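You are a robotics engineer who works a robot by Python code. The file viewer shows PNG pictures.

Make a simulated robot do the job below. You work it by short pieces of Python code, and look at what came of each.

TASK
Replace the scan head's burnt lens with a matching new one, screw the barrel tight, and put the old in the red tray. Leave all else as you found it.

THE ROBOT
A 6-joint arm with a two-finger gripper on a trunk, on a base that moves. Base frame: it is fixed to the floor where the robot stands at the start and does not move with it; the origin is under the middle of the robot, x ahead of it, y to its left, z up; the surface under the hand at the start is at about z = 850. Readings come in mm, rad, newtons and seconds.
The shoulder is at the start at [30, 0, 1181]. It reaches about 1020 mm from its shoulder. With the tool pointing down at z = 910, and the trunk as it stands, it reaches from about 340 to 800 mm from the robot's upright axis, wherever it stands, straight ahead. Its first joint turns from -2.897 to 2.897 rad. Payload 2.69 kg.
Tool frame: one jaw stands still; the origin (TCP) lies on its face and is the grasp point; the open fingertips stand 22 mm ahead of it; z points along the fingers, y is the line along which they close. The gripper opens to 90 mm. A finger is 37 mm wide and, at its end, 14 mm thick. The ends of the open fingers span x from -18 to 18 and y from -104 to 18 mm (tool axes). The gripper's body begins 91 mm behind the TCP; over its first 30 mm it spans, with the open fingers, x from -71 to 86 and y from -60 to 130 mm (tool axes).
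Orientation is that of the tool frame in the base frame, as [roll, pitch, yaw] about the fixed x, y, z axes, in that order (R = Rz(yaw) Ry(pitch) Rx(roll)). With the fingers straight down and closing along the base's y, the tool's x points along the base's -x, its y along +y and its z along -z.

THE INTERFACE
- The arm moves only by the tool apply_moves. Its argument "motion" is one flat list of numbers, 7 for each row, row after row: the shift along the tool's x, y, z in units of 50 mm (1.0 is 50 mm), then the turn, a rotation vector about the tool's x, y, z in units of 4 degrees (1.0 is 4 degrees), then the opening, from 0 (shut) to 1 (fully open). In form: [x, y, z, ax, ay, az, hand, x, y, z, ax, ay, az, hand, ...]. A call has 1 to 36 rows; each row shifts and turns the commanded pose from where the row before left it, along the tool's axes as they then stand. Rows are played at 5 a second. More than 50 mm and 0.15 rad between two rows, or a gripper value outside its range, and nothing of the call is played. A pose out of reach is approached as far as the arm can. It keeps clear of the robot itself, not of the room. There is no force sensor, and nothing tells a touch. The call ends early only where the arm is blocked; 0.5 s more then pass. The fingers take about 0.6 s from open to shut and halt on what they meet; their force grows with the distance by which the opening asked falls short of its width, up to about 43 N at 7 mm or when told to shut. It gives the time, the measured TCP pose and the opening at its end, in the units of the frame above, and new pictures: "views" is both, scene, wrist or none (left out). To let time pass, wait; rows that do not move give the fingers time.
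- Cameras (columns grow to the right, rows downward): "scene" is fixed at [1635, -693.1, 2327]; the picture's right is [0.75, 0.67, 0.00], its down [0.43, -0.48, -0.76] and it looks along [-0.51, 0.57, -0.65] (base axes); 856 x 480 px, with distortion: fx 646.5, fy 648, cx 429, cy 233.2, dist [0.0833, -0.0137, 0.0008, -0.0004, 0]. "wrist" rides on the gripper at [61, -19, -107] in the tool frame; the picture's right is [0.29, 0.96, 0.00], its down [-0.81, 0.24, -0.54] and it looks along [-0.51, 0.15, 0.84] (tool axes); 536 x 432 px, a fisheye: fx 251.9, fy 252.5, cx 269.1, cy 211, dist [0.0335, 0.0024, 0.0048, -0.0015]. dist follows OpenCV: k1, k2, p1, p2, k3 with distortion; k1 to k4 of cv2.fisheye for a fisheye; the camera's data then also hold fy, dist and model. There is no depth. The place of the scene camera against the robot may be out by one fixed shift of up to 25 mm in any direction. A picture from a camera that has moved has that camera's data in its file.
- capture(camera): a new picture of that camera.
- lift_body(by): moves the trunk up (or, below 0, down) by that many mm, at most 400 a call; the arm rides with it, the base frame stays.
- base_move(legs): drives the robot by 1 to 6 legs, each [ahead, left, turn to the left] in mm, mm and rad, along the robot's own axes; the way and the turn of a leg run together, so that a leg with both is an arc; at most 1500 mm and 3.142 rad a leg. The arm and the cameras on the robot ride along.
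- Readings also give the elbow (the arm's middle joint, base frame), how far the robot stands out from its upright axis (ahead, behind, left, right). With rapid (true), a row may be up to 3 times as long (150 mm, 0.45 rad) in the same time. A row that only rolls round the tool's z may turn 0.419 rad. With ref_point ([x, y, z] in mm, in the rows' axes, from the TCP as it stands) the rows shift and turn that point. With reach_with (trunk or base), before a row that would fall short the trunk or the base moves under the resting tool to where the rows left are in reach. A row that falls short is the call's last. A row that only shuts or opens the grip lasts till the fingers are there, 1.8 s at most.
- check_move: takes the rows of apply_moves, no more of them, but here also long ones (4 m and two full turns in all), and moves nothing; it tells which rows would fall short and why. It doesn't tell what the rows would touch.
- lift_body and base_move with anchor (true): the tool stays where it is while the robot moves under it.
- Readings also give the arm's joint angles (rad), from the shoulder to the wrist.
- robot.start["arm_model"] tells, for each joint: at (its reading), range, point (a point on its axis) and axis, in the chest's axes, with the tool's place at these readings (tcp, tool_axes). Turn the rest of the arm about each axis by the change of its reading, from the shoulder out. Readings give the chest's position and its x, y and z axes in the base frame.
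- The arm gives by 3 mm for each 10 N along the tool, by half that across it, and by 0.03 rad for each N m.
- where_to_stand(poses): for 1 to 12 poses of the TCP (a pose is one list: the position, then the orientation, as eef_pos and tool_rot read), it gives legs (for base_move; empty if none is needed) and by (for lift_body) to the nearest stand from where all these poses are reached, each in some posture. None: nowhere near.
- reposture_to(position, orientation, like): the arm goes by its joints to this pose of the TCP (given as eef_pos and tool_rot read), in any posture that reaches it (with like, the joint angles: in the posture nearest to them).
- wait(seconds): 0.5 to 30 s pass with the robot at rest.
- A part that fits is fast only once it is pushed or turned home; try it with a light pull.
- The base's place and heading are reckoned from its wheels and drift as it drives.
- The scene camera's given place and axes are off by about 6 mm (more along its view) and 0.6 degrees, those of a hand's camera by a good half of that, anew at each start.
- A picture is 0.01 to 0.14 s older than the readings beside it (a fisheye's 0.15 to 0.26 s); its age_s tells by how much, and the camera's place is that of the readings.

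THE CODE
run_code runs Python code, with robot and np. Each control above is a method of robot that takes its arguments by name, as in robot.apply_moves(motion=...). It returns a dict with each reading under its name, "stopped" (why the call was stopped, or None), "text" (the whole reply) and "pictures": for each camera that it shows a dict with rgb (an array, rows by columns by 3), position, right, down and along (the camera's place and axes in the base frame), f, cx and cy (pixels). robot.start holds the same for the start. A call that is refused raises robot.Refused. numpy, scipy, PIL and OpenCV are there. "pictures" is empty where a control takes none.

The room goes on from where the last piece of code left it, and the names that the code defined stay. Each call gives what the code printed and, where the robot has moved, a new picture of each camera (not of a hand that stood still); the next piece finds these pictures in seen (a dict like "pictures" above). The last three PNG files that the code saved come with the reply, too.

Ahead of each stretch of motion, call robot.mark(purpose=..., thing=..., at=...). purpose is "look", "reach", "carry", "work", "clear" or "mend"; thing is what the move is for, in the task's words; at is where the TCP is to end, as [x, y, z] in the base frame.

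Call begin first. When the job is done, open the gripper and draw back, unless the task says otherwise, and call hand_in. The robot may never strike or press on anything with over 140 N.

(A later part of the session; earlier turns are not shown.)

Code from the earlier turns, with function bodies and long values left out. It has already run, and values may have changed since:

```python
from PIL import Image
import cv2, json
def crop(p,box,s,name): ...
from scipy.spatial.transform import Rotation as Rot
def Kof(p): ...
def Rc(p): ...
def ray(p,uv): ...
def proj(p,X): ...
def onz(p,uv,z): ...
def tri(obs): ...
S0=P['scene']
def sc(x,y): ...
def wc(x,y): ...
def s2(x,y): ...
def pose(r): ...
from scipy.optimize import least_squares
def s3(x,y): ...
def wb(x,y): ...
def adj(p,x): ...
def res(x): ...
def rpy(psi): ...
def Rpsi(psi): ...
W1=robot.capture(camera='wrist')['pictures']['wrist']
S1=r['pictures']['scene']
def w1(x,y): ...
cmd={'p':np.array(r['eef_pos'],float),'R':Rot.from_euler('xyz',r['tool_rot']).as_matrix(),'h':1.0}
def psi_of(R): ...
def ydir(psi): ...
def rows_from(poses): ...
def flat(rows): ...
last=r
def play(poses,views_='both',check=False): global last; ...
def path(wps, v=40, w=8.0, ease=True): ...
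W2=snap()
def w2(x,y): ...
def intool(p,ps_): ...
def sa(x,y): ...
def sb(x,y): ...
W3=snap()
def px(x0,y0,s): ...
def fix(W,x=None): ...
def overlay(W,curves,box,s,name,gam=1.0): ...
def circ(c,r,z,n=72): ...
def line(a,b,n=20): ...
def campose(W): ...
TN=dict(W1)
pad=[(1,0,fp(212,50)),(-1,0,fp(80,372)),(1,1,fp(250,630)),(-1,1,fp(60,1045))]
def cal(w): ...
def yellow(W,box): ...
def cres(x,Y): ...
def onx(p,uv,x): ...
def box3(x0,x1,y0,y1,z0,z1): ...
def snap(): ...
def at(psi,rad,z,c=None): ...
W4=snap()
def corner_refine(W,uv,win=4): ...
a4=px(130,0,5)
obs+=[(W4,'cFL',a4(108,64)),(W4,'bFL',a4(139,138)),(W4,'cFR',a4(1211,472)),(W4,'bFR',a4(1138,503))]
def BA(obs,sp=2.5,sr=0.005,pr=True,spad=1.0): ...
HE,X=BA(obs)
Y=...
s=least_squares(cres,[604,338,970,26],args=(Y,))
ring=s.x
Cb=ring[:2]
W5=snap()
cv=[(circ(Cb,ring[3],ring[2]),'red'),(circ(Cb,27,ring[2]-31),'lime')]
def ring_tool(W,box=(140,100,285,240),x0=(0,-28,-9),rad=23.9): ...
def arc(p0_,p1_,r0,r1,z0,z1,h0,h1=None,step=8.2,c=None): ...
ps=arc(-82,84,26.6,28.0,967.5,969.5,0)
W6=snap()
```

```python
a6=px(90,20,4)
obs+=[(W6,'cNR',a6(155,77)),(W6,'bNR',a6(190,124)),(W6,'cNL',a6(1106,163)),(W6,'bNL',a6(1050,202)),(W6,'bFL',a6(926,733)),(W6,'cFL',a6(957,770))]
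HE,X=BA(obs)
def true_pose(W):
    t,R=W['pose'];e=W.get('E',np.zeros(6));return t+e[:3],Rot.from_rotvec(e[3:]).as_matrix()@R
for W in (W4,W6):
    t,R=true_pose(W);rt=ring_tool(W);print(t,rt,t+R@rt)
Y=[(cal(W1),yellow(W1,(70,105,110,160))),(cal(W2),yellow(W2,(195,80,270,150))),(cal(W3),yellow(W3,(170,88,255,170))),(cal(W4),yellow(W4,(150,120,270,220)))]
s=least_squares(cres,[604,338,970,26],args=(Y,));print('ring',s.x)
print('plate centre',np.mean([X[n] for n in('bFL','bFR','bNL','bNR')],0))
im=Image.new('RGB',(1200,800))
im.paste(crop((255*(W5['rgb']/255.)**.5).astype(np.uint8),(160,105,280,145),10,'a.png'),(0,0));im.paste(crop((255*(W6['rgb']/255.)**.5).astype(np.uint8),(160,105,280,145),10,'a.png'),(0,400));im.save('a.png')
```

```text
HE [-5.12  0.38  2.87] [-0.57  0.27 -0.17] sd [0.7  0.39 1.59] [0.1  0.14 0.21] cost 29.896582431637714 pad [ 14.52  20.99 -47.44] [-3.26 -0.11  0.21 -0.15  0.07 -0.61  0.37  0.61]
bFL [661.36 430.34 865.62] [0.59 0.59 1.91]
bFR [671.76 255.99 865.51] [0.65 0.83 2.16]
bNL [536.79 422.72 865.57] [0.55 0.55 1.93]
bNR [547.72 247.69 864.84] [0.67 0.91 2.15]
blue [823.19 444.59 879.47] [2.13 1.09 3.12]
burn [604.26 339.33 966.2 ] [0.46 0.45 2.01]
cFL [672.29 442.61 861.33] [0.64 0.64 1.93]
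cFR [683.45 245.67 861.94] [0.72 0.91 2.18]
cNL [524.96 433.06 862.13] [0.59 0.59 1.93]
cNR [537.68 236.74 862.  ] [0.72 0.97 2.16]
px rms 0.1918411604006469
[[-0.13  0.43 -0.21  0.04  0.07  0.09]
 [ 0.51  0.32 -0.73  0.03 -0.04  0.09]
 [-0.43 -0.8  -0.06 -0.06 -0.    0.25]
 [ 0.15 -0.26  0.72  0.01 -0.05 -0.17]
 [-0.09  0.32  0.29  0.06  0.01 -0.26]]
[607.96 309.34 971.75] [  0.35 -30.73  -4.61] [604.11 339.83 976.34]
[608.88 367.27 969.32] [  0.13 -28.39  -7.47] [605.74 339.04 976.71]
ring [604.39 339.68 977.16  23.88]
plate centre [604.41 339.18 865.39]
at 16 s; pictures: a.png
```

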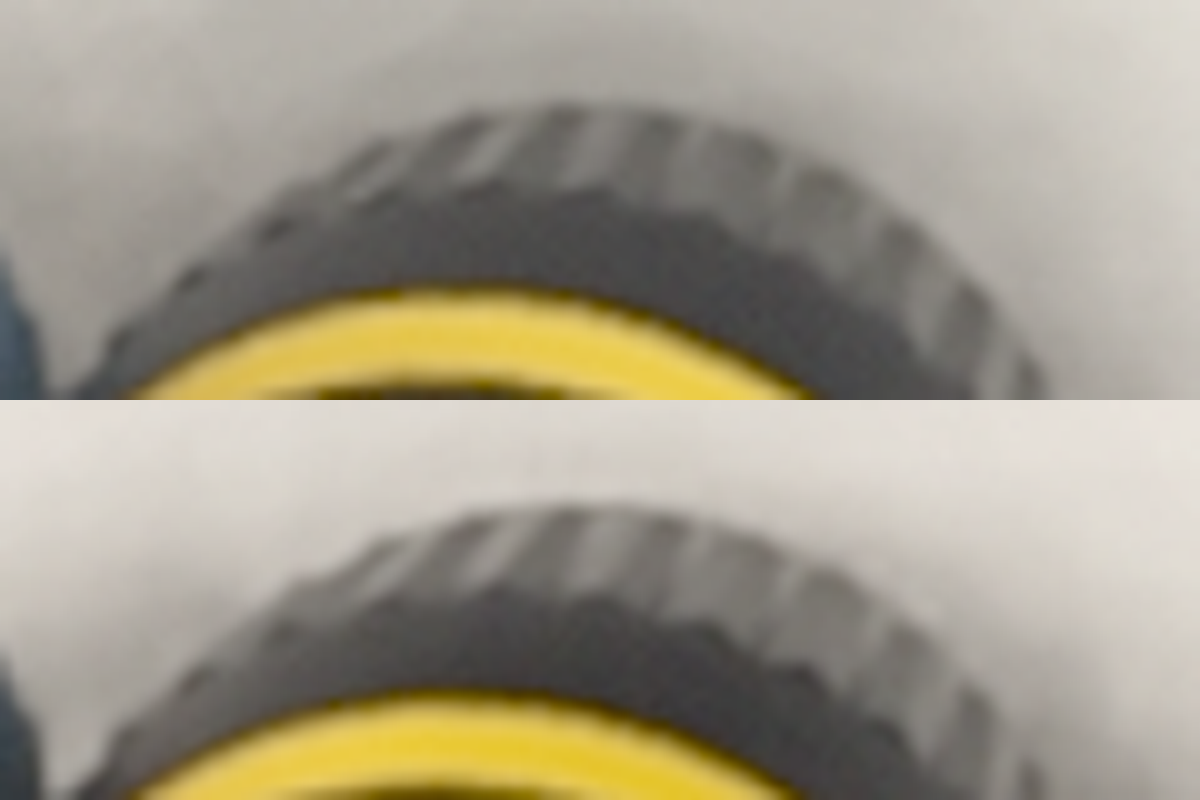

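```python
def feat_track(Wref,W,pts,half=9):
    # sub-pixel shift of small patches between two similar views
    g0=cv2.cvtColor(Wref['rgb'],cv2.COLOR_RGB2GRAY);g1=cv2.cvtColor(W['rgb'],cv2.COLOR_RGB2GRAY)
    p=np.array(pts,np.float32).reshape(-1,1,2)
    q,st,er=cv2.calcOpticalFlowPyrLK(g0,g1,p,None,winSize=(2*half+1,)*2,maxLevel=2)
    return q.reshape(-1,2)
def shift_between(Wref,W,names):
    c=cal(Wref);P3=np.array([X[n] for n in names]);u0=proj(c,P3);u1=feat_track(Wref,W,u0)
    s=least_squares(lambda d:(proj(c,P3-d)-u1).ravel(),np.zeros(3));return s.x,np.abs(s.fun).max()
ps=[(at(84,28,z),Rpsi(84),0) for z in (971.5,974)]
play(ps,'none');W7=snap();print(ring_tool(W7),shift_between(W6,W7,['bNR','bNL','bFL','cNR','cNL']))
```

```text
t 16.9 pos [609.3 365.6 969.4] err [ 2.07 -1.95 -4.6 ] psi 84.4 roterr [ 0.32 -0.03  0.35] gap 54.9 q [-0.084, 0.508, 0.0, 2.115, 0.009, 0.513, 0.173]
campose [609.22 366.29 969.87] err [ 1.99 -1.26 -4.13] [ 0.41 -0.26  0.3 ]
[  0.21 -28.38  -7.26] (array([-0.96, -0.24,  0.34]), np.float64(1.1133808573902115))
at 17 s; pictures: scene, wrist
```

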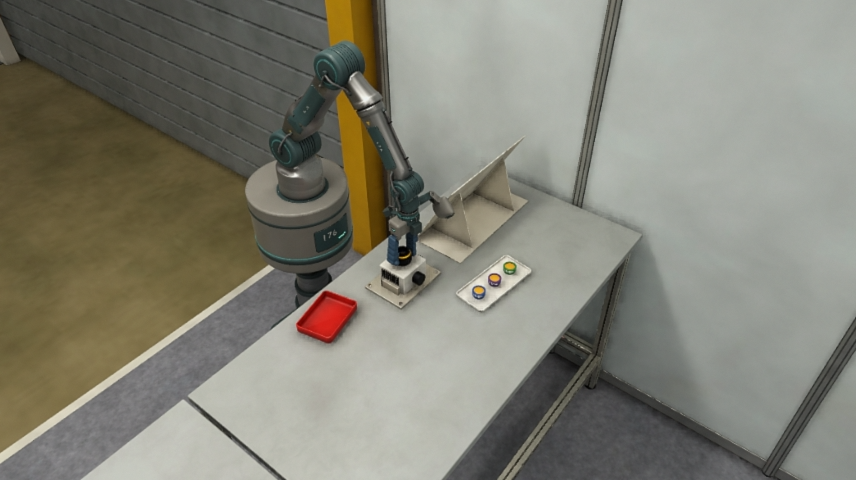

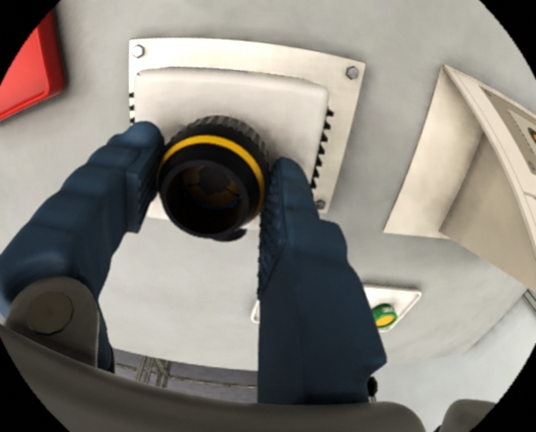

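```python
C=np.array([604.9,339.0,0]);RB=28.3
def regrip(pa,pb,za,zb):
    ps=[(at(pa,RB,za),Rpsi(pa),0),(at(pa,RB,za),Rpsi(pa),.76)]
    ps+=arc(pa,pb,RB+2,33,za,zb,.76)
    ps[-2]=(at(psi_of(ps[-2][1]),32,zb),ps[-2][1],.76)
    ps[-1]=(at(pb,30,zb),Rpsi(pb),.72)
    ps+=[(at(pb,RB,zb),Rpsi(pb),.66),(at(pb,RB,zb),Rpsi(pb),0)]
    return ps
robot.mark(purpose='work',thing='barrel',at=list(at(-82,RB,968.5)))
play(regrip(84,-82,969.5,968.5),'none');W8=snap();print(ring_tool(W8),shift_between(W4,W8,['bFR','bFL','cFR','cFL']))
ps=arc(-82,84,RB,RB,968.5,973,0)
robot.mark(purpose='work',thing='barrel',at=list(ps[-1][0]))
play(ps,'none');W9=snap();print(ring_tool(W9),shift_between(W6,W9,['bNR','bNL','bFL','cNR','cNL']))
```

```text
t 23.1 pos [608.2 310.6 968.8] err [-0.64 -0.38  0.3 ] psi -82.0 roterr [-0.08 -0.07 -0.04] gap 54.9 q [0.035, 0.511, 0.0, 2.114, -0.003, 0.513, 2.965]
campose [608.05 310.59 969.87] err [-0.78 -0.38  1.37] [-0.1   0.11 -0.04]
[  0.   -28.33  -6.15] (array([ 0.01,  1.91, -2.14]), np.float64(0.18121217840828763))
t 27.9 pos [608.5 366.6 970.7] err [ 0.64 -0.54 -2.3 ] psi 84.6 roterr [ 0.29 -0.32  0.58] gap 54.9 q [-0.084, 0.508, 0.0, 2.115, 0.005, 0.51, 0.169]
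campose [608.46 366.71 970.4 ] err [ 0.6  -0.44 -2.6 ] [ 0.28 -0.3   0.54]
[  0.   -28.26  -6.53] (array([-0.34,  1.52,  0.63]), np.float64(1.744207506431735))
at 28 s; pictures: scene, wrist
```

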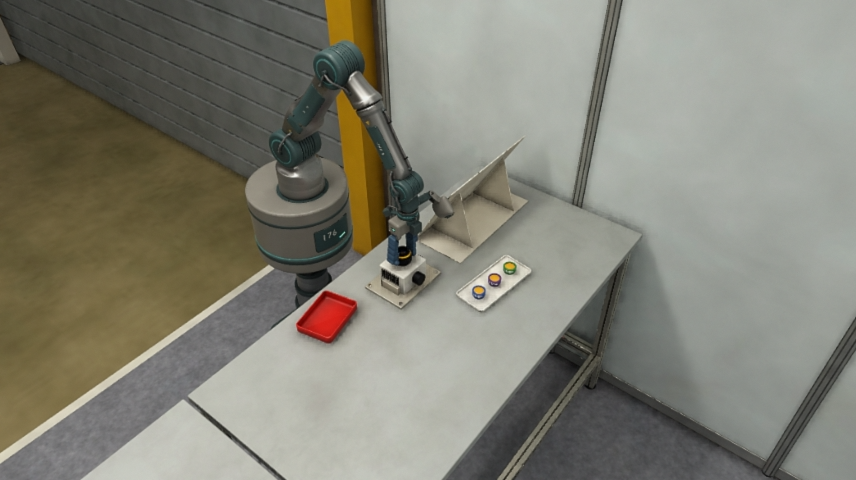

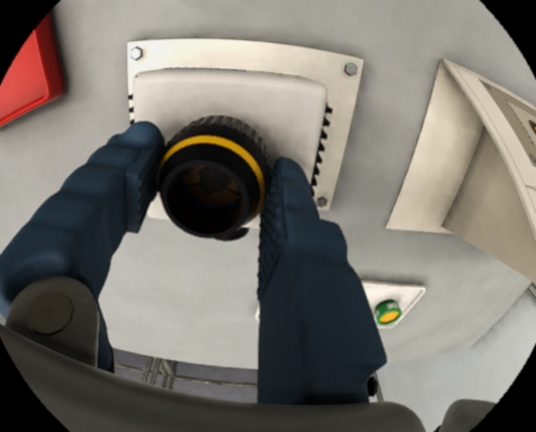

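```python
def gm(W,g=.5): return (255*(W['rgb']/255.)**g).astype(np.uint8)
im=Image.new('RGB',(1440,1400))
for i,W in enumerate((W5,W8,W6,W9)):
    im.paste(crop(gm(W),(152,108,278,242),5.2,'a.png'),(720*(i%2),700*(i//2)))
im.save('a.png')
im=Image.new('RGB',(1440,720))
for i,Sx in enumerate((S0,seen['scene'])): im.paste(crop(gm(Sx,.6),(380,235,428,283),15,'b.png'),(720*i,0))
im.save('b.png')
def pnp(W,Wref,names):
    c=cal(Wref);P3=np.array([X[n] for n in names]);u0=proj(c,P3);u1=feat_track(Wref,W,u0);t0,R0_=true_pose(Wref)
    t1,R1=W['pose']
    def f(e):
        q=dict(TN);q=fix(TN);t=t1+e[:3];R=Rot.from_rotvec(e[3:]).as_matrix()@R1
        return np.r_[((proj(q,(P3-t)@R)-u1)/.15).ravel(),e[:3]/.8,e[3:]/.0025]
    s=least_squares(f,np.zeros(6));W['E']=s.x;return true_pose(W)
for W,Wr,nm in((W5,W4,['bFR','bFL','cFR','cFL']),(W8,W4,['bFR','bFL','cFR','cFL']),(W7,W6,['bNR','bNL','bFL','cNR','cNL']),(W9,W6,['bNR','bNL','bFL','cNR','cNL'])):
    t,R=pnp(W,Wr,nm);print(t,t+R@ring_tool(W))
```

```text
[608.01 311.41 968.91] [604.66 339.56 976.66]
[608.05 311.32 969.7 ] [604.21 339.4  975.83]
[608.12 366.56 969.68] [605.12 338.28 976.7 ]
[608.53 368.03 970.08] [605.18 339.94 976.52]
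at 28 s; pictures: a.png, b.png
```

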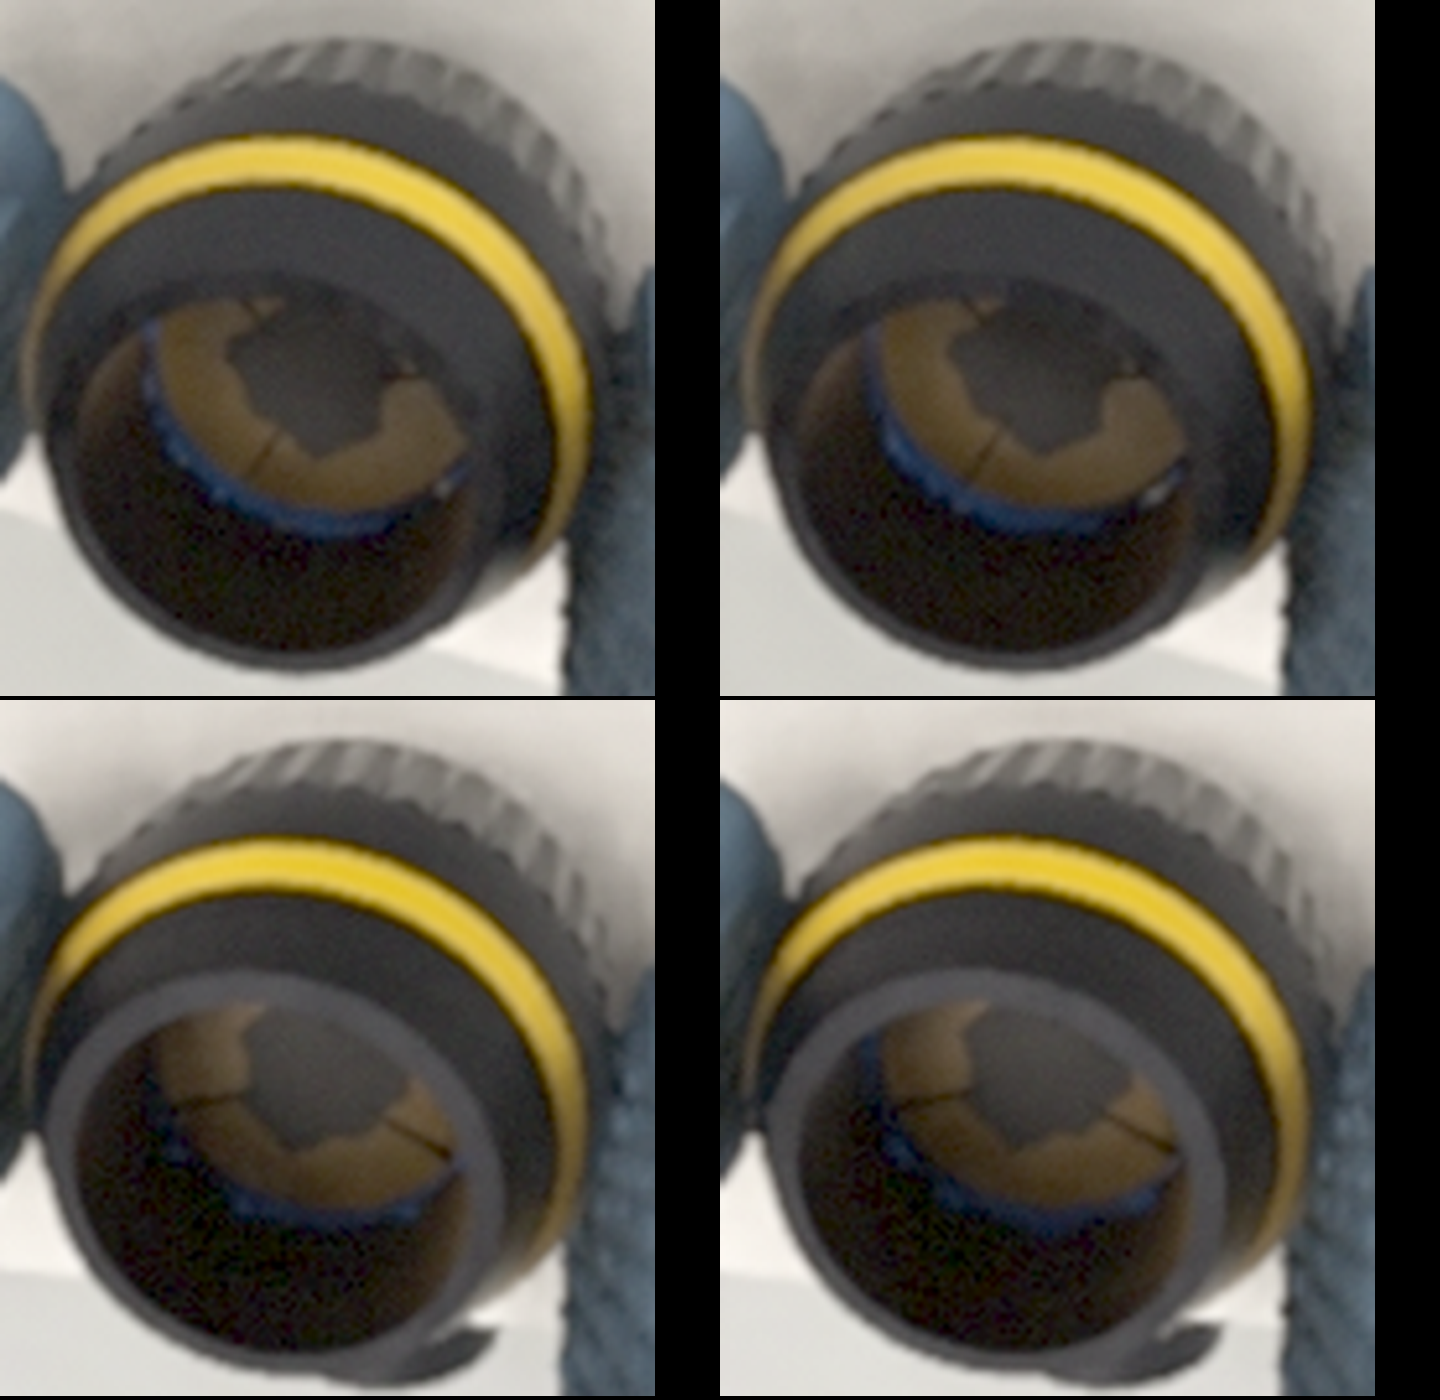

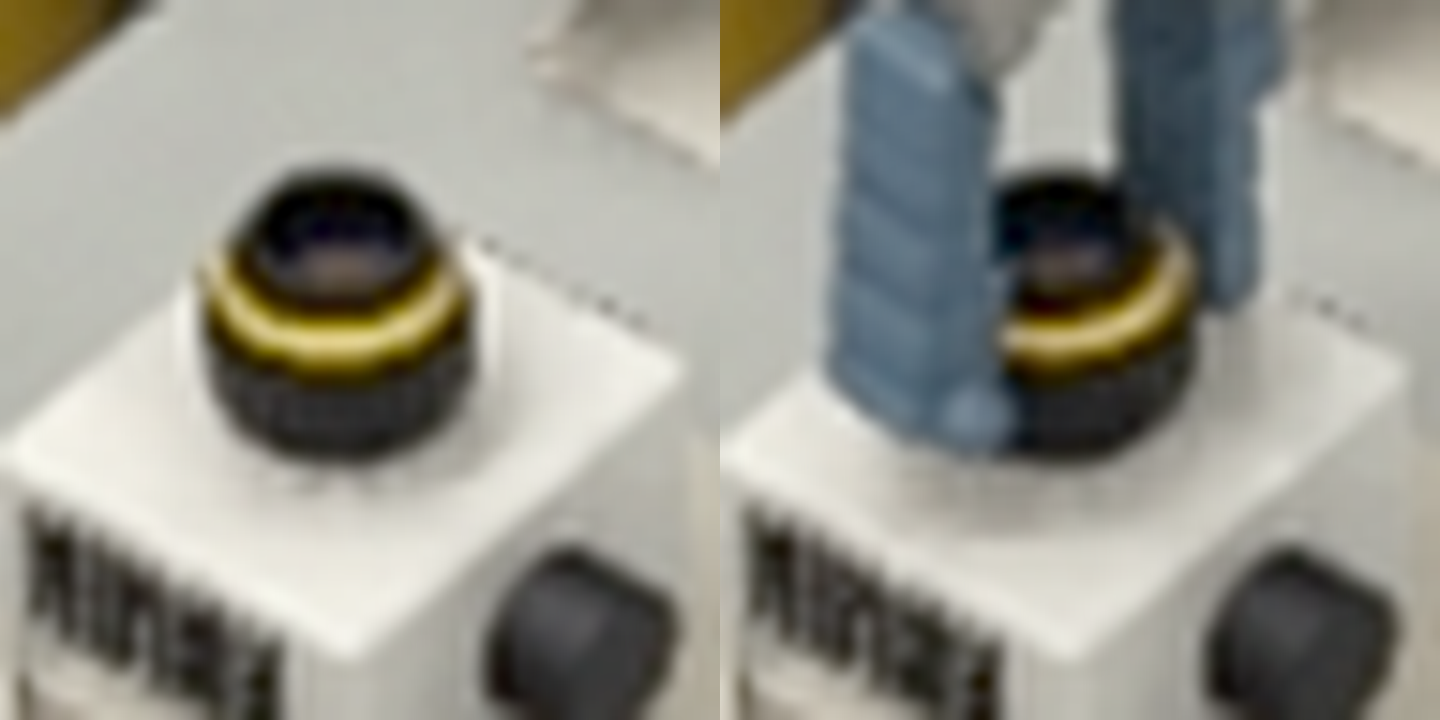

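```python
C=np.array([604.8,339.3,0])
robot.mark(purpose='work',thing='barrel',at=list(at(-82,RB,968.5)))
play(regrip(84,-82,970.5,968.5),'none');W10=snap();t,R=pnp(W10,W4,['bFR','bFL','cFR','cFL']);print(t,ring_tool(W10),t+R@ring_tool(W10))
ps=arc(-82,84,RB,RB,968.5,974,0)
robot.mark(purpose='work',thing='barrel',at=list(ps[-1][0]))
play(ps,'none');W11=snap();t,R=pnp(W11,W6,['bNR','bNL','bFL','cNR','cNL']);print(t,ring_tool(W11),t+R@ring_tool(W11))
im=Image.new('RGB',(1440,1400))
for i,W in enumerate((W5,W10,W6,W11)):
    im.paste(crop(gm(W),(152,108,278,242),5.2,'a.png'),(720*(i%2),700*(i//2)))
im.save('a.png')
```

```text
t 34.2 pos [608.8 311.5 969.5] err [0.06 0.22 1.  ] psi -82.2 roterr [ 0.05 -0.11 -0.21] gap 54.4 q [0.037, 0.511, 0.0, 2.115, 0.003, 0.511, 2.965]
campose [608.73 311.17 970.79] err [-0.   -0.11  2.29] [ 0.07  0.12 -0.28]
[607.93 311.51 970.03] [  0.27 -28.32  -6.54] [604.43 339.6  976.62]
t 39.0 pos [608.5 365.3 970.6] err [ 0.74 -2.14 -3.4 ] psi 84.1 roterr [ 0.22 -0.43  0.12] gap 54.4 q [-0.084, 0.503, 0.0, 2.121, 0.007, 0.506, 0.176]
campose [609.6  366.29 971.45] err [ 1.85 -1.15 -2.55] [ 0.31 -0.61  0.21]
[608.69 369.06 970.69] [ -0.12 -28.18  -6.7 ] [604.88 341.14 977.41]
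at 39 s; pictures: scene, wrist, a.png
```

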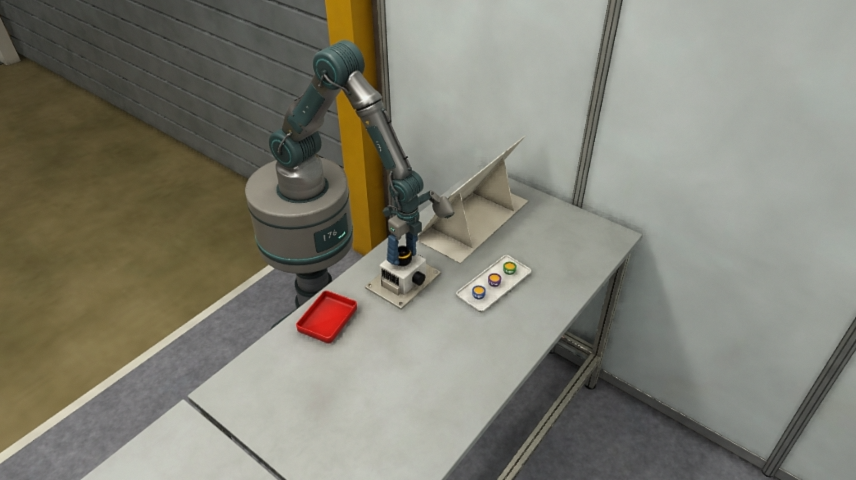

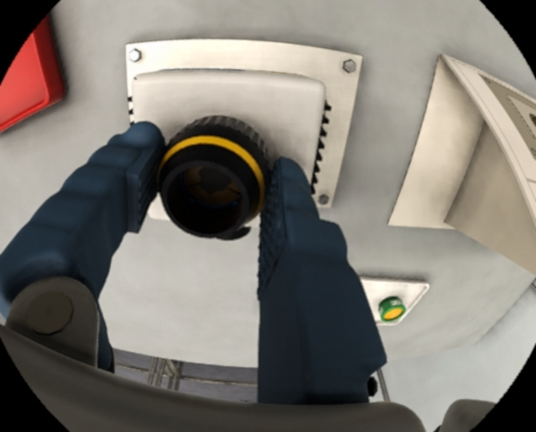

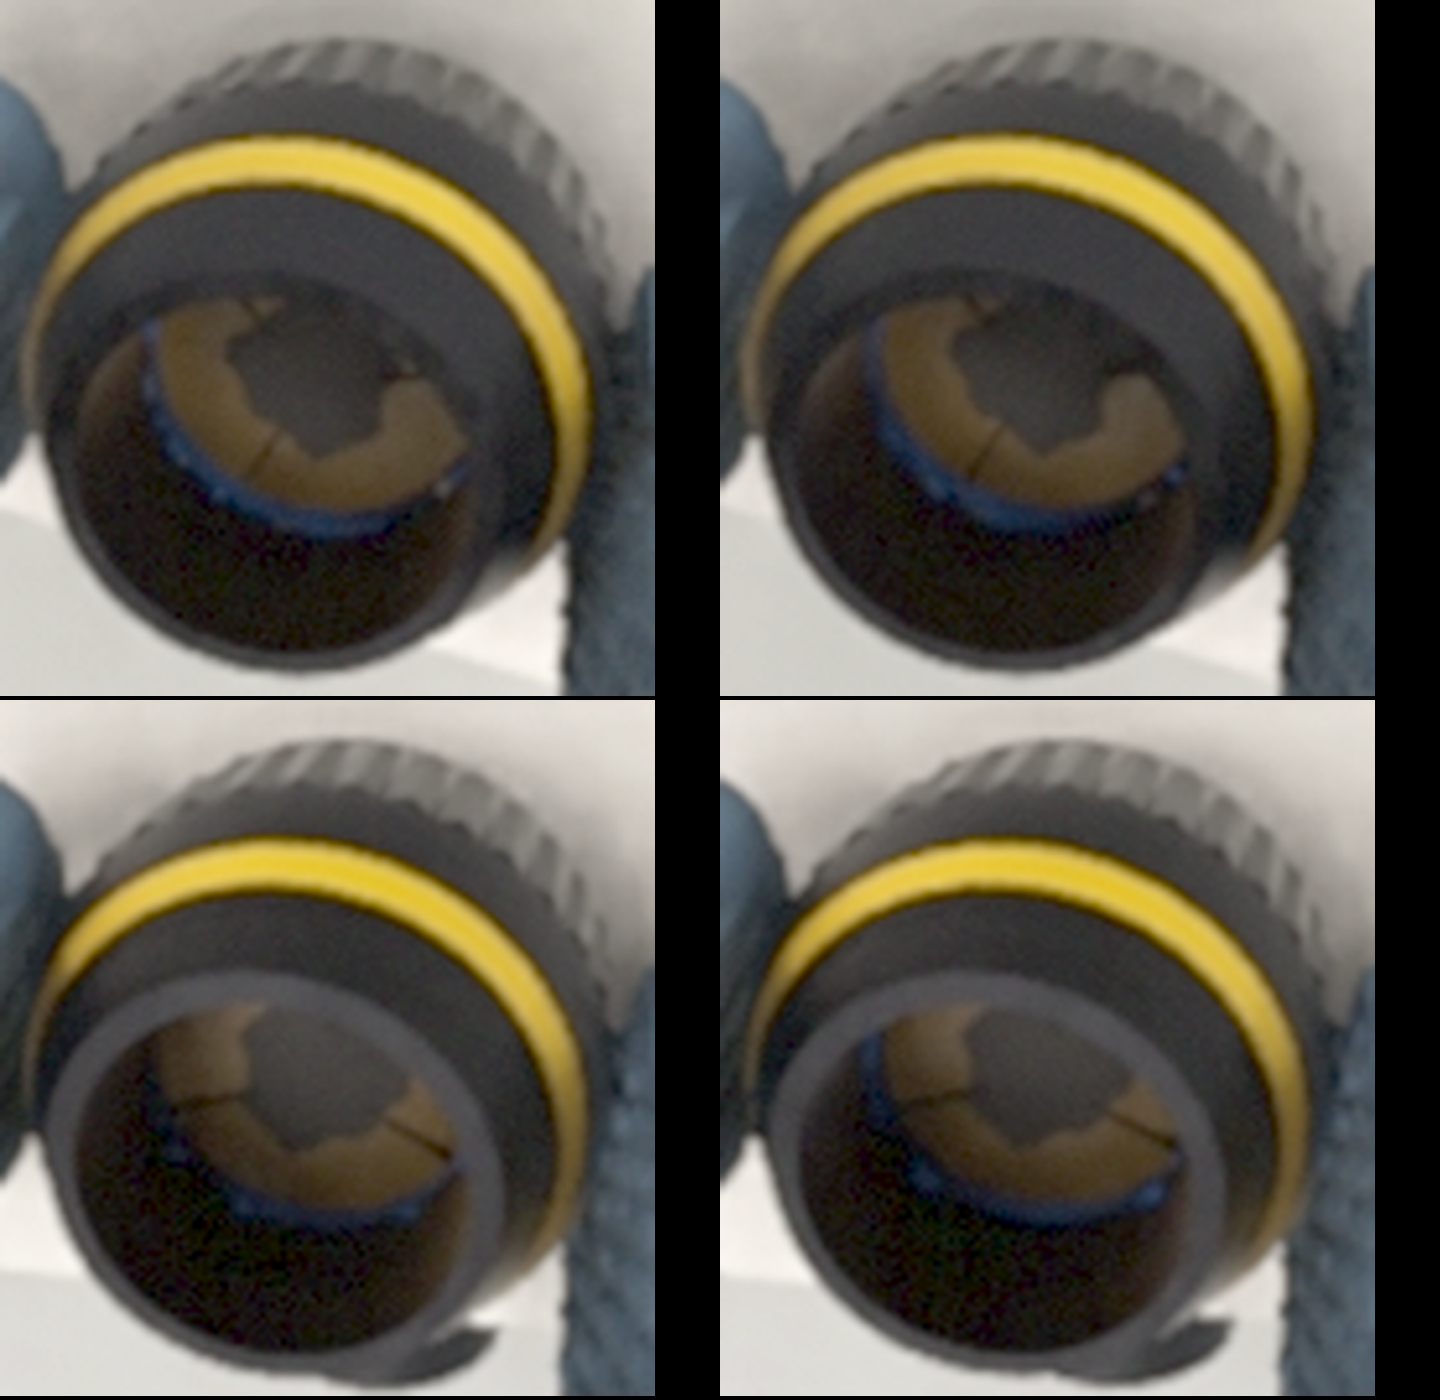

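```python
print(last['text'])
def relrot(Wa,Wb):
    g=cv2.cvtColor(Wa['rgb'],cv2.COLOR_RGB2GRAY)
    m=np.zeros_like(g);m[20:110,20:480]=255;m[110:270,370:510]=255;m[280:335,385:440]=255;m[90:215,315:345]=255
    p=cv2.goodFeaturesToTrack(g,40,0.02,8,mask=m).reshape(-1,2)
    q=feat_track(Wa,Wb,p,7);c=cal(Wa);P3=onz(c,p,862);t,R=true_pose(Wa);T=fix(TN)
    f=lambda e:(proj(T,(P3-t-e[:3])@(Rot.from_rotvec(e[3:]).as_matrix()@R))-q).ravel()
    s=least_squares(f,np.zeros(6),loss='soft_l1',f_scale=.3);return s.x[:3],np.degrees(s.x[3:]),np.median(abs(s.fun)),len(p)
for W in (W7,W9,W11): print(relrot(W6,W),np.degrees(Rot.from_matrix(W['pose'][1]@W6['pose'][1].T).as_rotvec()))
for W in (W5,W8,W10): print(relrot(W4,W),np.degrees(Rot.from_matrix(W['pose'][1]@W4['pose'][1].T).as_rotvec()))
Sn=seen['scene']
print(feat_track(S1,Sn,[(327,237),(343,233),(316,252),(298,303),(250,185),(403,305),(479,292)],6)-np.array([(327,237),(343,233),(316,252),(298,303),(250,185),(403,305),(479,292)]))
im=Image.new('RGB',(1400,840))
for i,Sx in enumerate((S1,Sn)): im.paste(crop(Sx,(235,150,375,318),5,'b.png'),(700*i,0))
im.save('b.png')
```

```text
clock: 39.0
eef_pos: [608.5, 365.3, 970.6]
tool_rot: [3.137, 0.007, 3.039]
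finger_gap: 54.4
joint angles: [-0.084, 0.503, 0.0, 2.121, 0.007, 0.506, 0.176]
elbow: [383.7, 346.6, 1516.5]
joints allow a turn about the tool's z of: [2.793, -3.142]
trunk travel left (down, up): [-250.0, 290.0]
robot x, y, heading: [123.4, 330.3, -0.004]
stands out: [584.0, 270.0, 270.0, 270.0]
chest position: [128.4, 329.3, 1179.9]
chest axes: [[1.0, -0.0036, -0.0049], [0.0036, 1.0, 0.0008], [0.0049, -0.0008, 1.0]]
(array([ 0.17, -0.3 ,  0.24]), array([0.2 , 0.61, 0.51]), np.float64(0.22855300333255002), 35) [ 0.32 -0.15  0.11]
(array([0.46, 0.2 , 0.94]), array([ 0.22,  0.18, -0.81]), np.float64(0.1493332277531323), 35) [ 0.19 -0.2   0.35]
(array([0.38, 0.99, 1.83]), array([ 0.04, -0.33, -2.07]), np.float64(0.2637707330877106), 35) [ 0.22 -0.5   0.02]
(array([-0.81,  2.63, -2.92]), array([ 0.04, -0.32,  0.02]), np.float64(0.21160917254854894), 24) [ 0.03 -0.01  0.07]
(array([-0.68,  2.71, -2.03]), array([-0.08, -0.31, -0.01]), np.float64(0.2356885879043631), 24) [-0.04  0.01 -0.07]
(array([-0.98,  2.59, -1.91]), array([ 0.17, -0.35, -0.11]), np.float64(0.30998867317453005), 24) [ 0.13  0.02 -0.31]
[[-0.23  0.65]
 [-0.5   0.83]
 [-0.31  0.76]
 [-0.24  0.17]
 [-0.46  0.71]
 [-0.1   0.03]
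 [-0.05 -0.03]]
at 39 s; pictures: b.png
```

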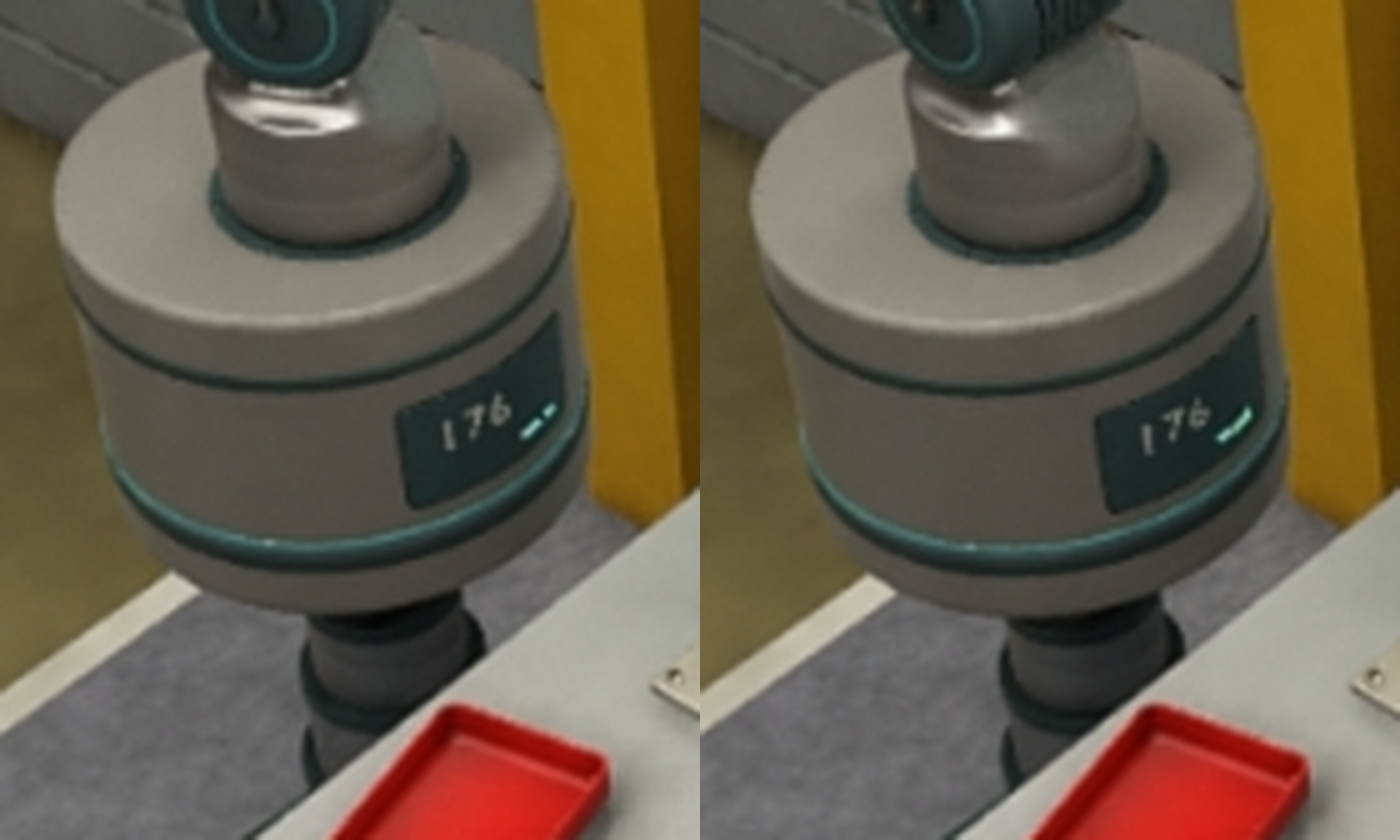

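```python
W12=snap();print(relrot(W6,W12),relrot(W11,W12),ring_tool(W12))
print(relrot(W6,seen['wrist']))
```

```text
campose [609.6  366.29 971.45] err [ 1.85 -1.15 -2.55] [ 0.31 -0.61  0.21]
(array([0.6 , 0.98, 1.8 ]), array([ 0.04, -0.21, -2.07]), np.float64(0.24520635193543683), 35) (array([ 0.04, -0.04,  0.  ]), array([ 0.02,  0.02, -0.  ]), np.float64(0.011188226106980892), 37) [ -0.16 -28.21  -6.55]
(array([0.6 , 0.93, 1.82]), array([ 0.06, -0.21, -2.07]), np.float64(0.2690335822917973), 35)
at 39 s; pictures: none, as the robot has not moved
```

```python
def rest():
    global last
    last=robot.wait(seconds=0.5);p,R=pose(last)
    print('rest',p,'err',p-cmd['p'],np.degrees(Rot.from_matrix(R@cmd['R'].T).as_rotvec()),'gap',last['finger_gap'])
    return snap()
W12=rest();print(relrot(W6,W12),relrot(W7,W12),ring_tool(W12))
```

```text
rest [608.5 365.3 970.6] err [ 0.74 -2.14 -3.4 ] [ 0.29 -0.32  0.12] gap 54.4
campose [609.55 366.32 971.47] err [ 1.79 -1.13 -2.53] [ 0.34 -0.54  0.27]
(array([-0.23, -0.44,  1.76]), array([0.43, 0.18, 0.44]), np.float64(0.15630378345925067), 35) (array([-0.61,  0.04,  1.58]), array([ 0.14, -0.52, -0.1 ]), np.float64(0.11274572314691511), 31) [ -0.13 -28.22  -6.57]
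at 39 s; pictures: scene, wrist
```

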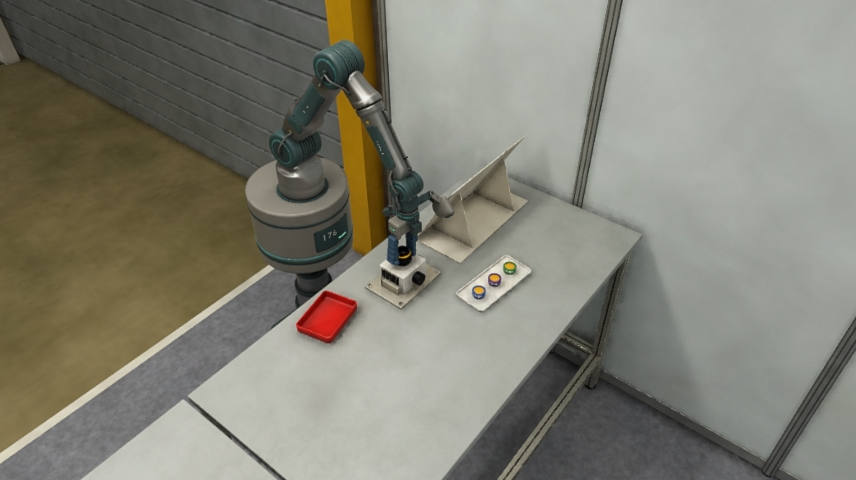

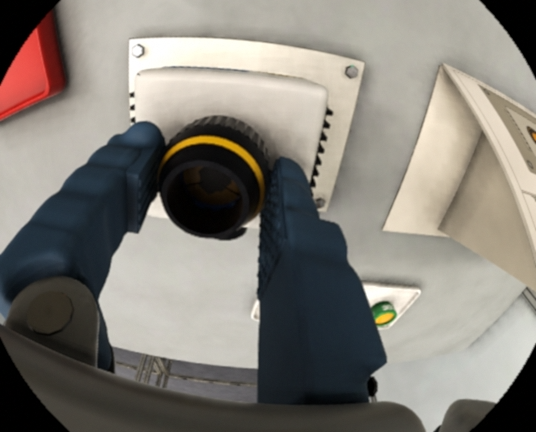

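```python
C=np.array([605.0,339.0,0])
robot.mark(purpose='work',thing='barrel',at=list(at(-82,RB,969)))
play(regrip(84,-82,971,969),'none');W13=snap();print(ring_tool(W13),relrot(W5,W13))
ps=arc(-82,84,RB,RB,969.5,975.5,0)
robot.mark(purpose='work',thing='barrel',at=list(ps[-1][0]))
play(ps,'none');W14=rest();print(ring_tool(W14),relrot(W7,W14))
```

```text
t 45.7 pos [608.  311.9 971.5] err [-0.94  0.92  2.5 ] psi -82.1 roterr [-0.   -0.23 -0.09] gap 54.8 q [0.035, 0.508, 0.0, 2.117, 0.0, 0.51, 2.965]
campose [608.85 310.73 969.66] err [-0.08 -0.24  0.66] [-0.14 -0.1  -0.04]
[  0.35 -28.31  -6.36] (array([ 0.62, -0.79,  2.88]), array([ 0.35,  0.28, -0.07]), np.float64(0.28603467654119186), 26)
t 50.7 pos [608.2 366.5 971.8] err [ 0.24 -0.64 -3.7 ] psi 84.1 roterr [ 0.82 -0.2   0.07] gap 54.8 q [-0.082, 0.501, 0.0, 2.119, 0.023, 0.511, 0.162]
rest [608.2 366.5 971.8] err [ 0.24 -0.64 -3.7 ] [ 0.82 -0.2   0.07] gap 54.8
campose [608.95 365.62 972.42] err [ 0.99 -1.53 -3.08] [ 0.79 -0.31  0.15]
[ -0.16 -28.07  -6.8 ] (array([-0.62, -0.33,  2.82]), array([ 0.63, -0.25, -0.2 ]), np.float64(0.2078297980163768), 31)
at 51 s; pictures: scene, wrist
```

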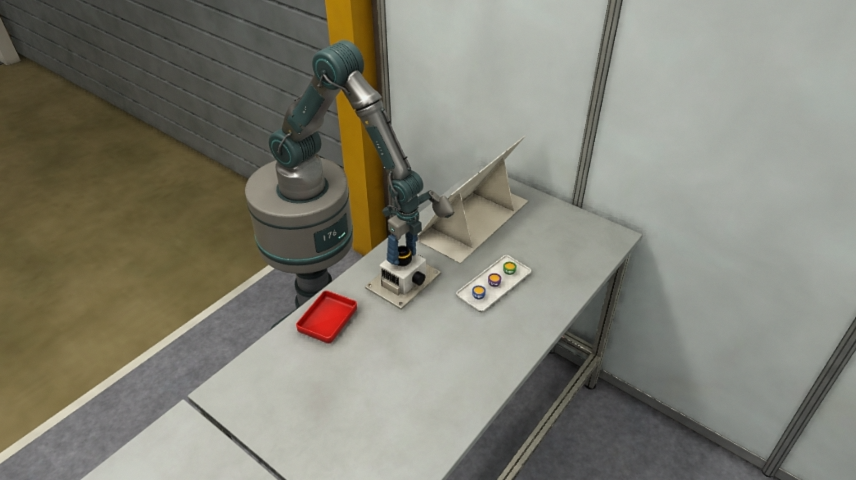

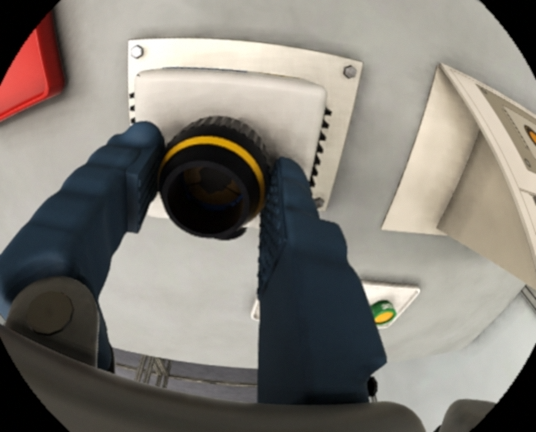

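```python
robot.mark(purpose='work',thing='barrel',at=list(at(-82,RB,969.5)))
play(regrip(84,-82,972,969.5),'none');W15=snap();print(ring_tool(W15),relrot(W5,W15))
ps=arc(-82,84,RB,RB,970.5,976.5,0)
robot.mark(purpose='work',thing='barrel',at=list(ps[-1][0]))
play(ps,'none');W16=rest();print(ring_tool(W16),relrot(W7,W16))
```

```text
t 57.3 pos [607.4 311.8 972.7] err [-1.54  0.82  3.2 ] psi -82.2 roterr [-0.04 -0.41 -0.21] gap 54.8 q [0.035, 0.504, 0.0, 2.119, -0.002, 0.511, 2.971]
campose [607.76 311.22 973.27] err [-1.18  0.24  3.77] [-0.07 -0.06 -0.29]
[  0.45 -28.43  -5.74] (array([ 1.35, -1.69,  5.47]), array([ 0.7 ,  0.74, -0.31]), np.float64(0.42690207646769807), 26)
t 62.1 pos [608.4 366.1 972.5] err [ 0.44 -1.04 -4.  ] psi 84.1 roterr [ 0.69 -0.36  0.07] gap 54.8 q [-0.082, 0.497, 0.0, 2.121, 0.021, 0.511, 0.164]
rest [608.4 366.1 972.5] err [ 0.44 -1.04 -4.  ] [ 0.69 -0.36  0.07] gap 54.8
campose [607.79 365.56 973.12] err [-0.17 -1.58 -3.38] [ 0.75 -0.59  0.07]
[  0.15 -28.22  -6.17] (array([-0.32, -0.04,  4.09]), array([ 0.58, -0.49, -0.2 ]), np.float64(0.18836585344920564), 31)
at 63 s; pictures: scene, wrist
```

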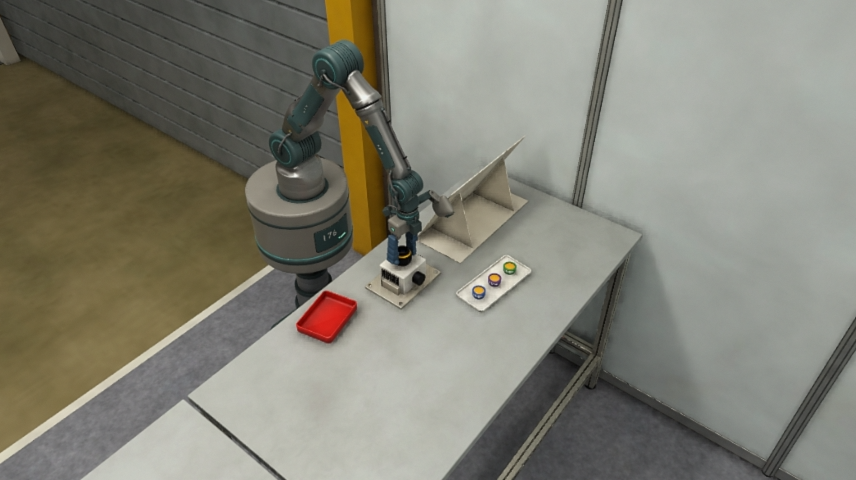

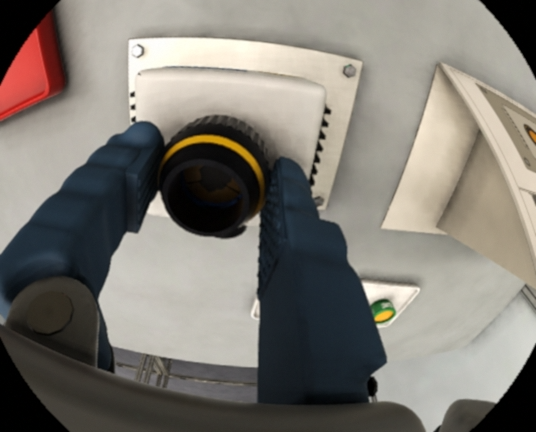

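```python
robot.mark(purpose='work',thing='barrel',at=list(at(-82,RB,970.5)))
play(regrip(84,-82,972.5,970.5),'none');W17=snap();print(ring_tool(W17),relrot(W5,W17))
ps=arc(-82,84,RB,RB,972,977.5,0)
robot.mark(purpose='work',thing='barrel',at=list(ps[-1][0]))
play(ps,'none');W18=rest();print(ring_tool(W18),relrot(W7,W18))
im=Image.new('RGB',(1440,1400))
for i,W in enumerate((W5,W17,W6,W18)):
    im.paste(crop(gm(W),(152,108,278,242),5.2,'a.png'),(720*(i%2),700*(i//2)))
im.save('a.png')
```

```text
t 68.8 pos [608.6 310.7 972.8] err [-0.34 -0.28  2.3 ] psi -82.2 roterr [-0.01 -0.17 -0.21] gap 54.0 q [0.033, 0.501, 0.0, 2.117, -0.003, 0.517, 2.972]
campose [608.39 312.12 973.06] err [-0.55  1.14  2.56] [-0.09 -0.08 -0.32]
[  0.24 -28.08  -5.13] (array([ 1.18, -0.85,  6.48]), array([ 0.47,  0.54, -0.25]), np.float64(0.3628975454093819), 26)
t 73.8 pos [608.2 366.  974.2] err [ 0.24 -1.14 -3.3 ] psi 84.2 roterr [ 0.62 -0.47  0.18] gap 54.5 q [-0.084, 0.494, 0.0, 2.122, 0.012, 0.511, 0.171]
rest [608.2 366.  974.2] err [ 0.24 -1.14 -3.3 ] [ 0.62 -0.47  0.18] gap 54.0
campose [610.07 364.85 974.38] err [ 2.11 -2.29 -3.12] [ 0.54 -0.6   0.22]
[  0.03 -27.94  -5.49] (array([-0.42, -0.31,  5.16]), array([ 0.41, -0.48, -0.15]), np.float64(0.10458353203003412), 31)
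at 74 s; pictures: scene, wrist, a.png
```

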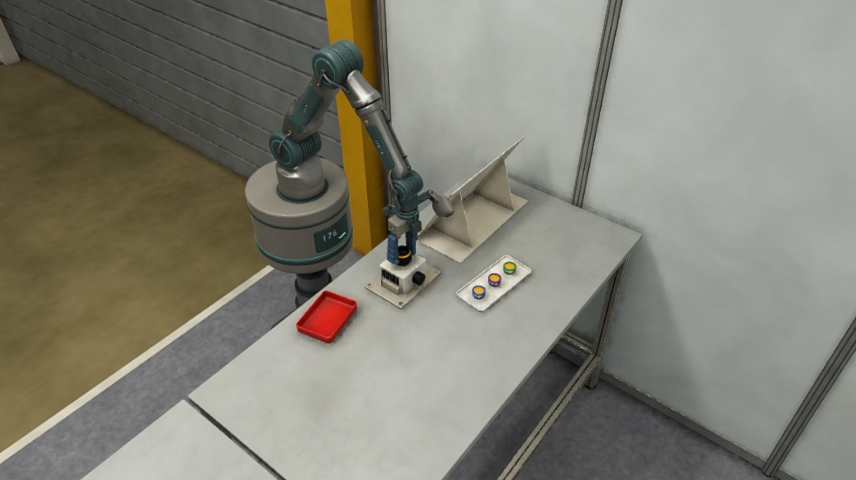

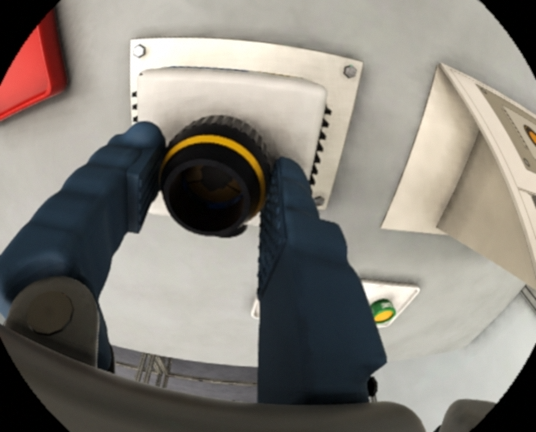

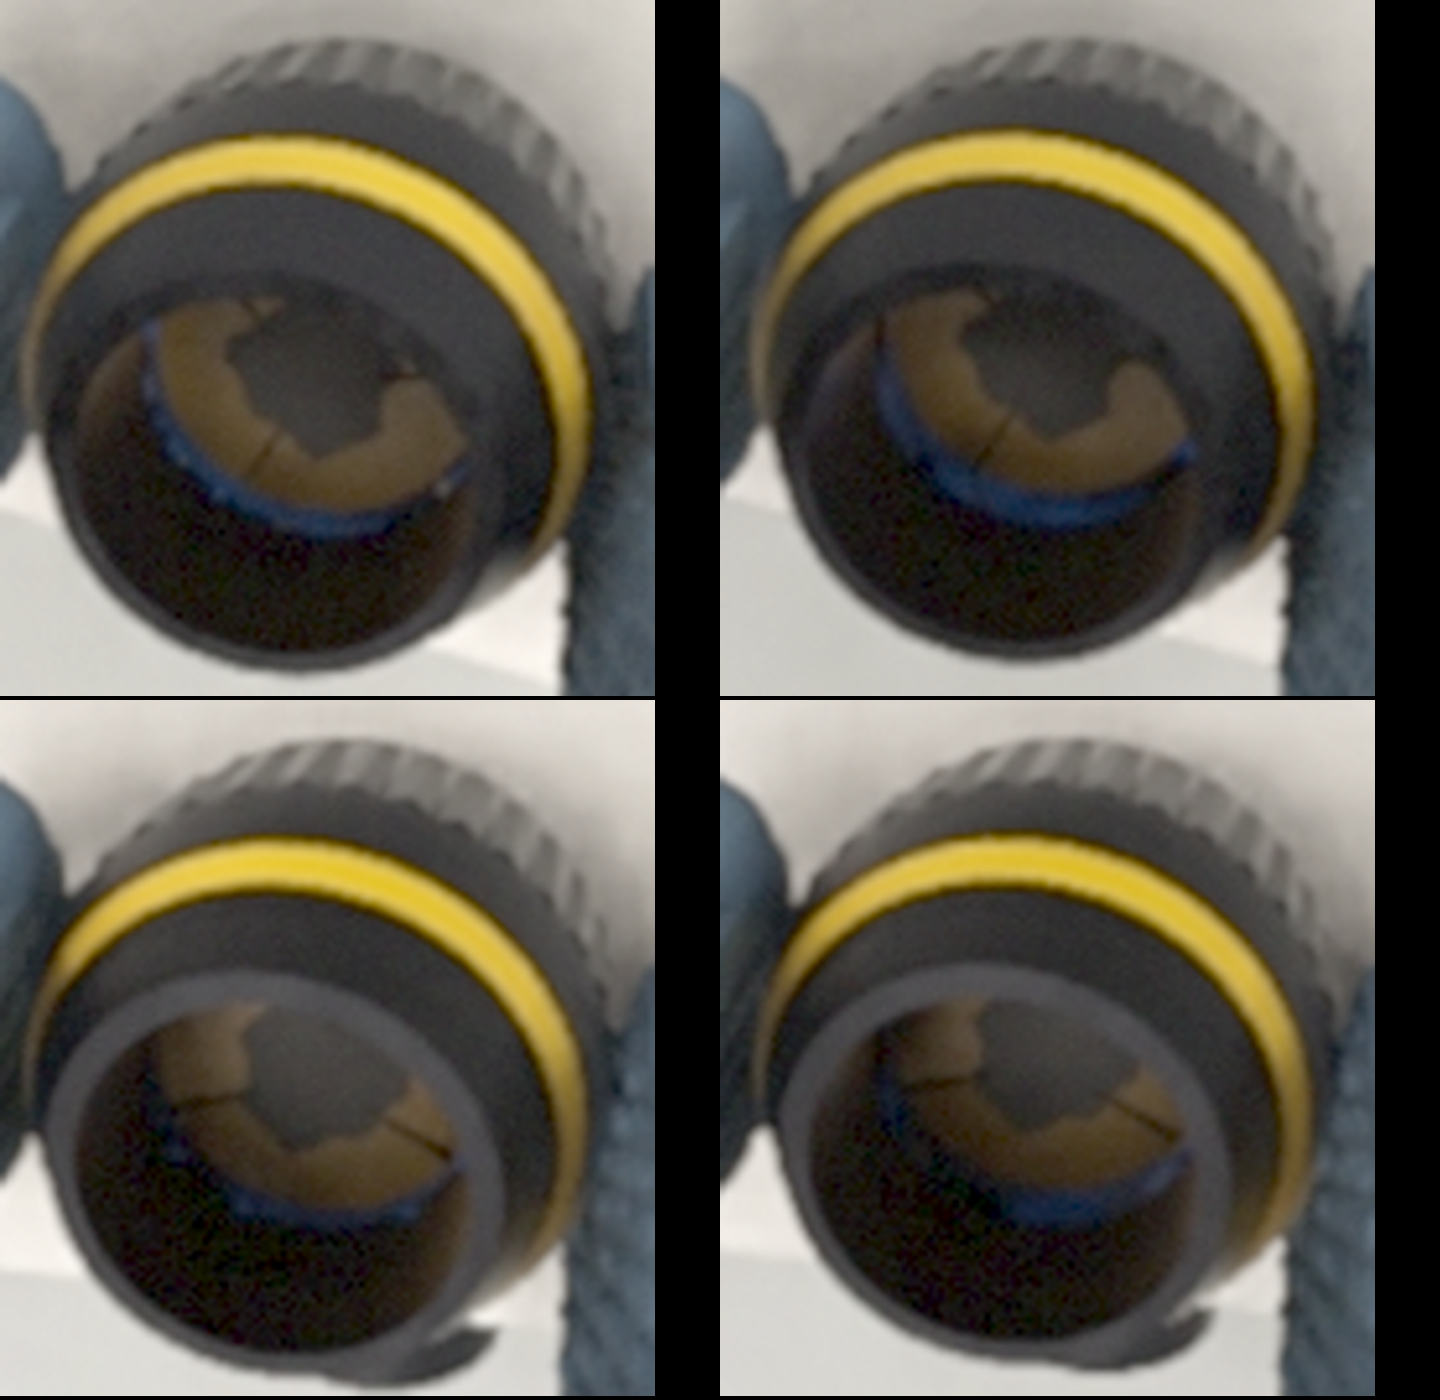

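```python
robot.mark(purpose='work',thing='barrel',at=list(at(-82,RB,970)))
play(regrip(84,-82,974,970),'none');W19=snap();print(ring_tool(W19),relrot(W5,W19))
ps=arc(-82,84,RB,RB,972,978,0)
robot.mark(purpose='work',thing='barrel',at=list(ps[-1][0]))
play(ps,'none');W20=rest();print(ring_tool(W20),relrot(W7,W20))
```

```text
t 80.5 pos [606.7 311.4 973.6] err [-2.24  0.42  3.6 ] psi -82.2 roterr [-0.1   0.04 -0.15] gap 54.0 q [0.033, 0.503, 0.0, 2.117, -0.002, 0.518, 2.971]
campose [607.84 310.85 972.26] err [-1.1  -0.12  2.26] [-0.05  0.14 -0.19]
[  1.2  -28.08  -6.03] (array([-1.  ,  0.02,  4.15]), array([-0.04,  0.25, -0.37]), np.float64(0.2450154850716899), 26)
t 85.4 pos [609.  365.5 973.8] err [ 1.04 -1.64 -4.2 ] psi 84.2 roterr [ 0.68 -0.42  0.24] gap 54.4 q [-0.084, 0.492, 0.0, 2.122, 0.019, 0.513, 0.164]
rest [608.9 365.4 973.8] err [ 0.94 -1.74 -4.2 ] [ 0.68 -0.42  0.24] gap 53.9
campose [608.64 366.15 974.49] err [ 0.68 -0.99 -3.51] [ 0.68 -0.58  0.19]
[  0.39 -27.8   -6.32] (array([-0.37, -0.47,  5.7 ]), array([ 0.53, -0.49, -0.06]), np.float64(0.19368011144342745), 31)
at 86 s; pictures: scene, wrist
```

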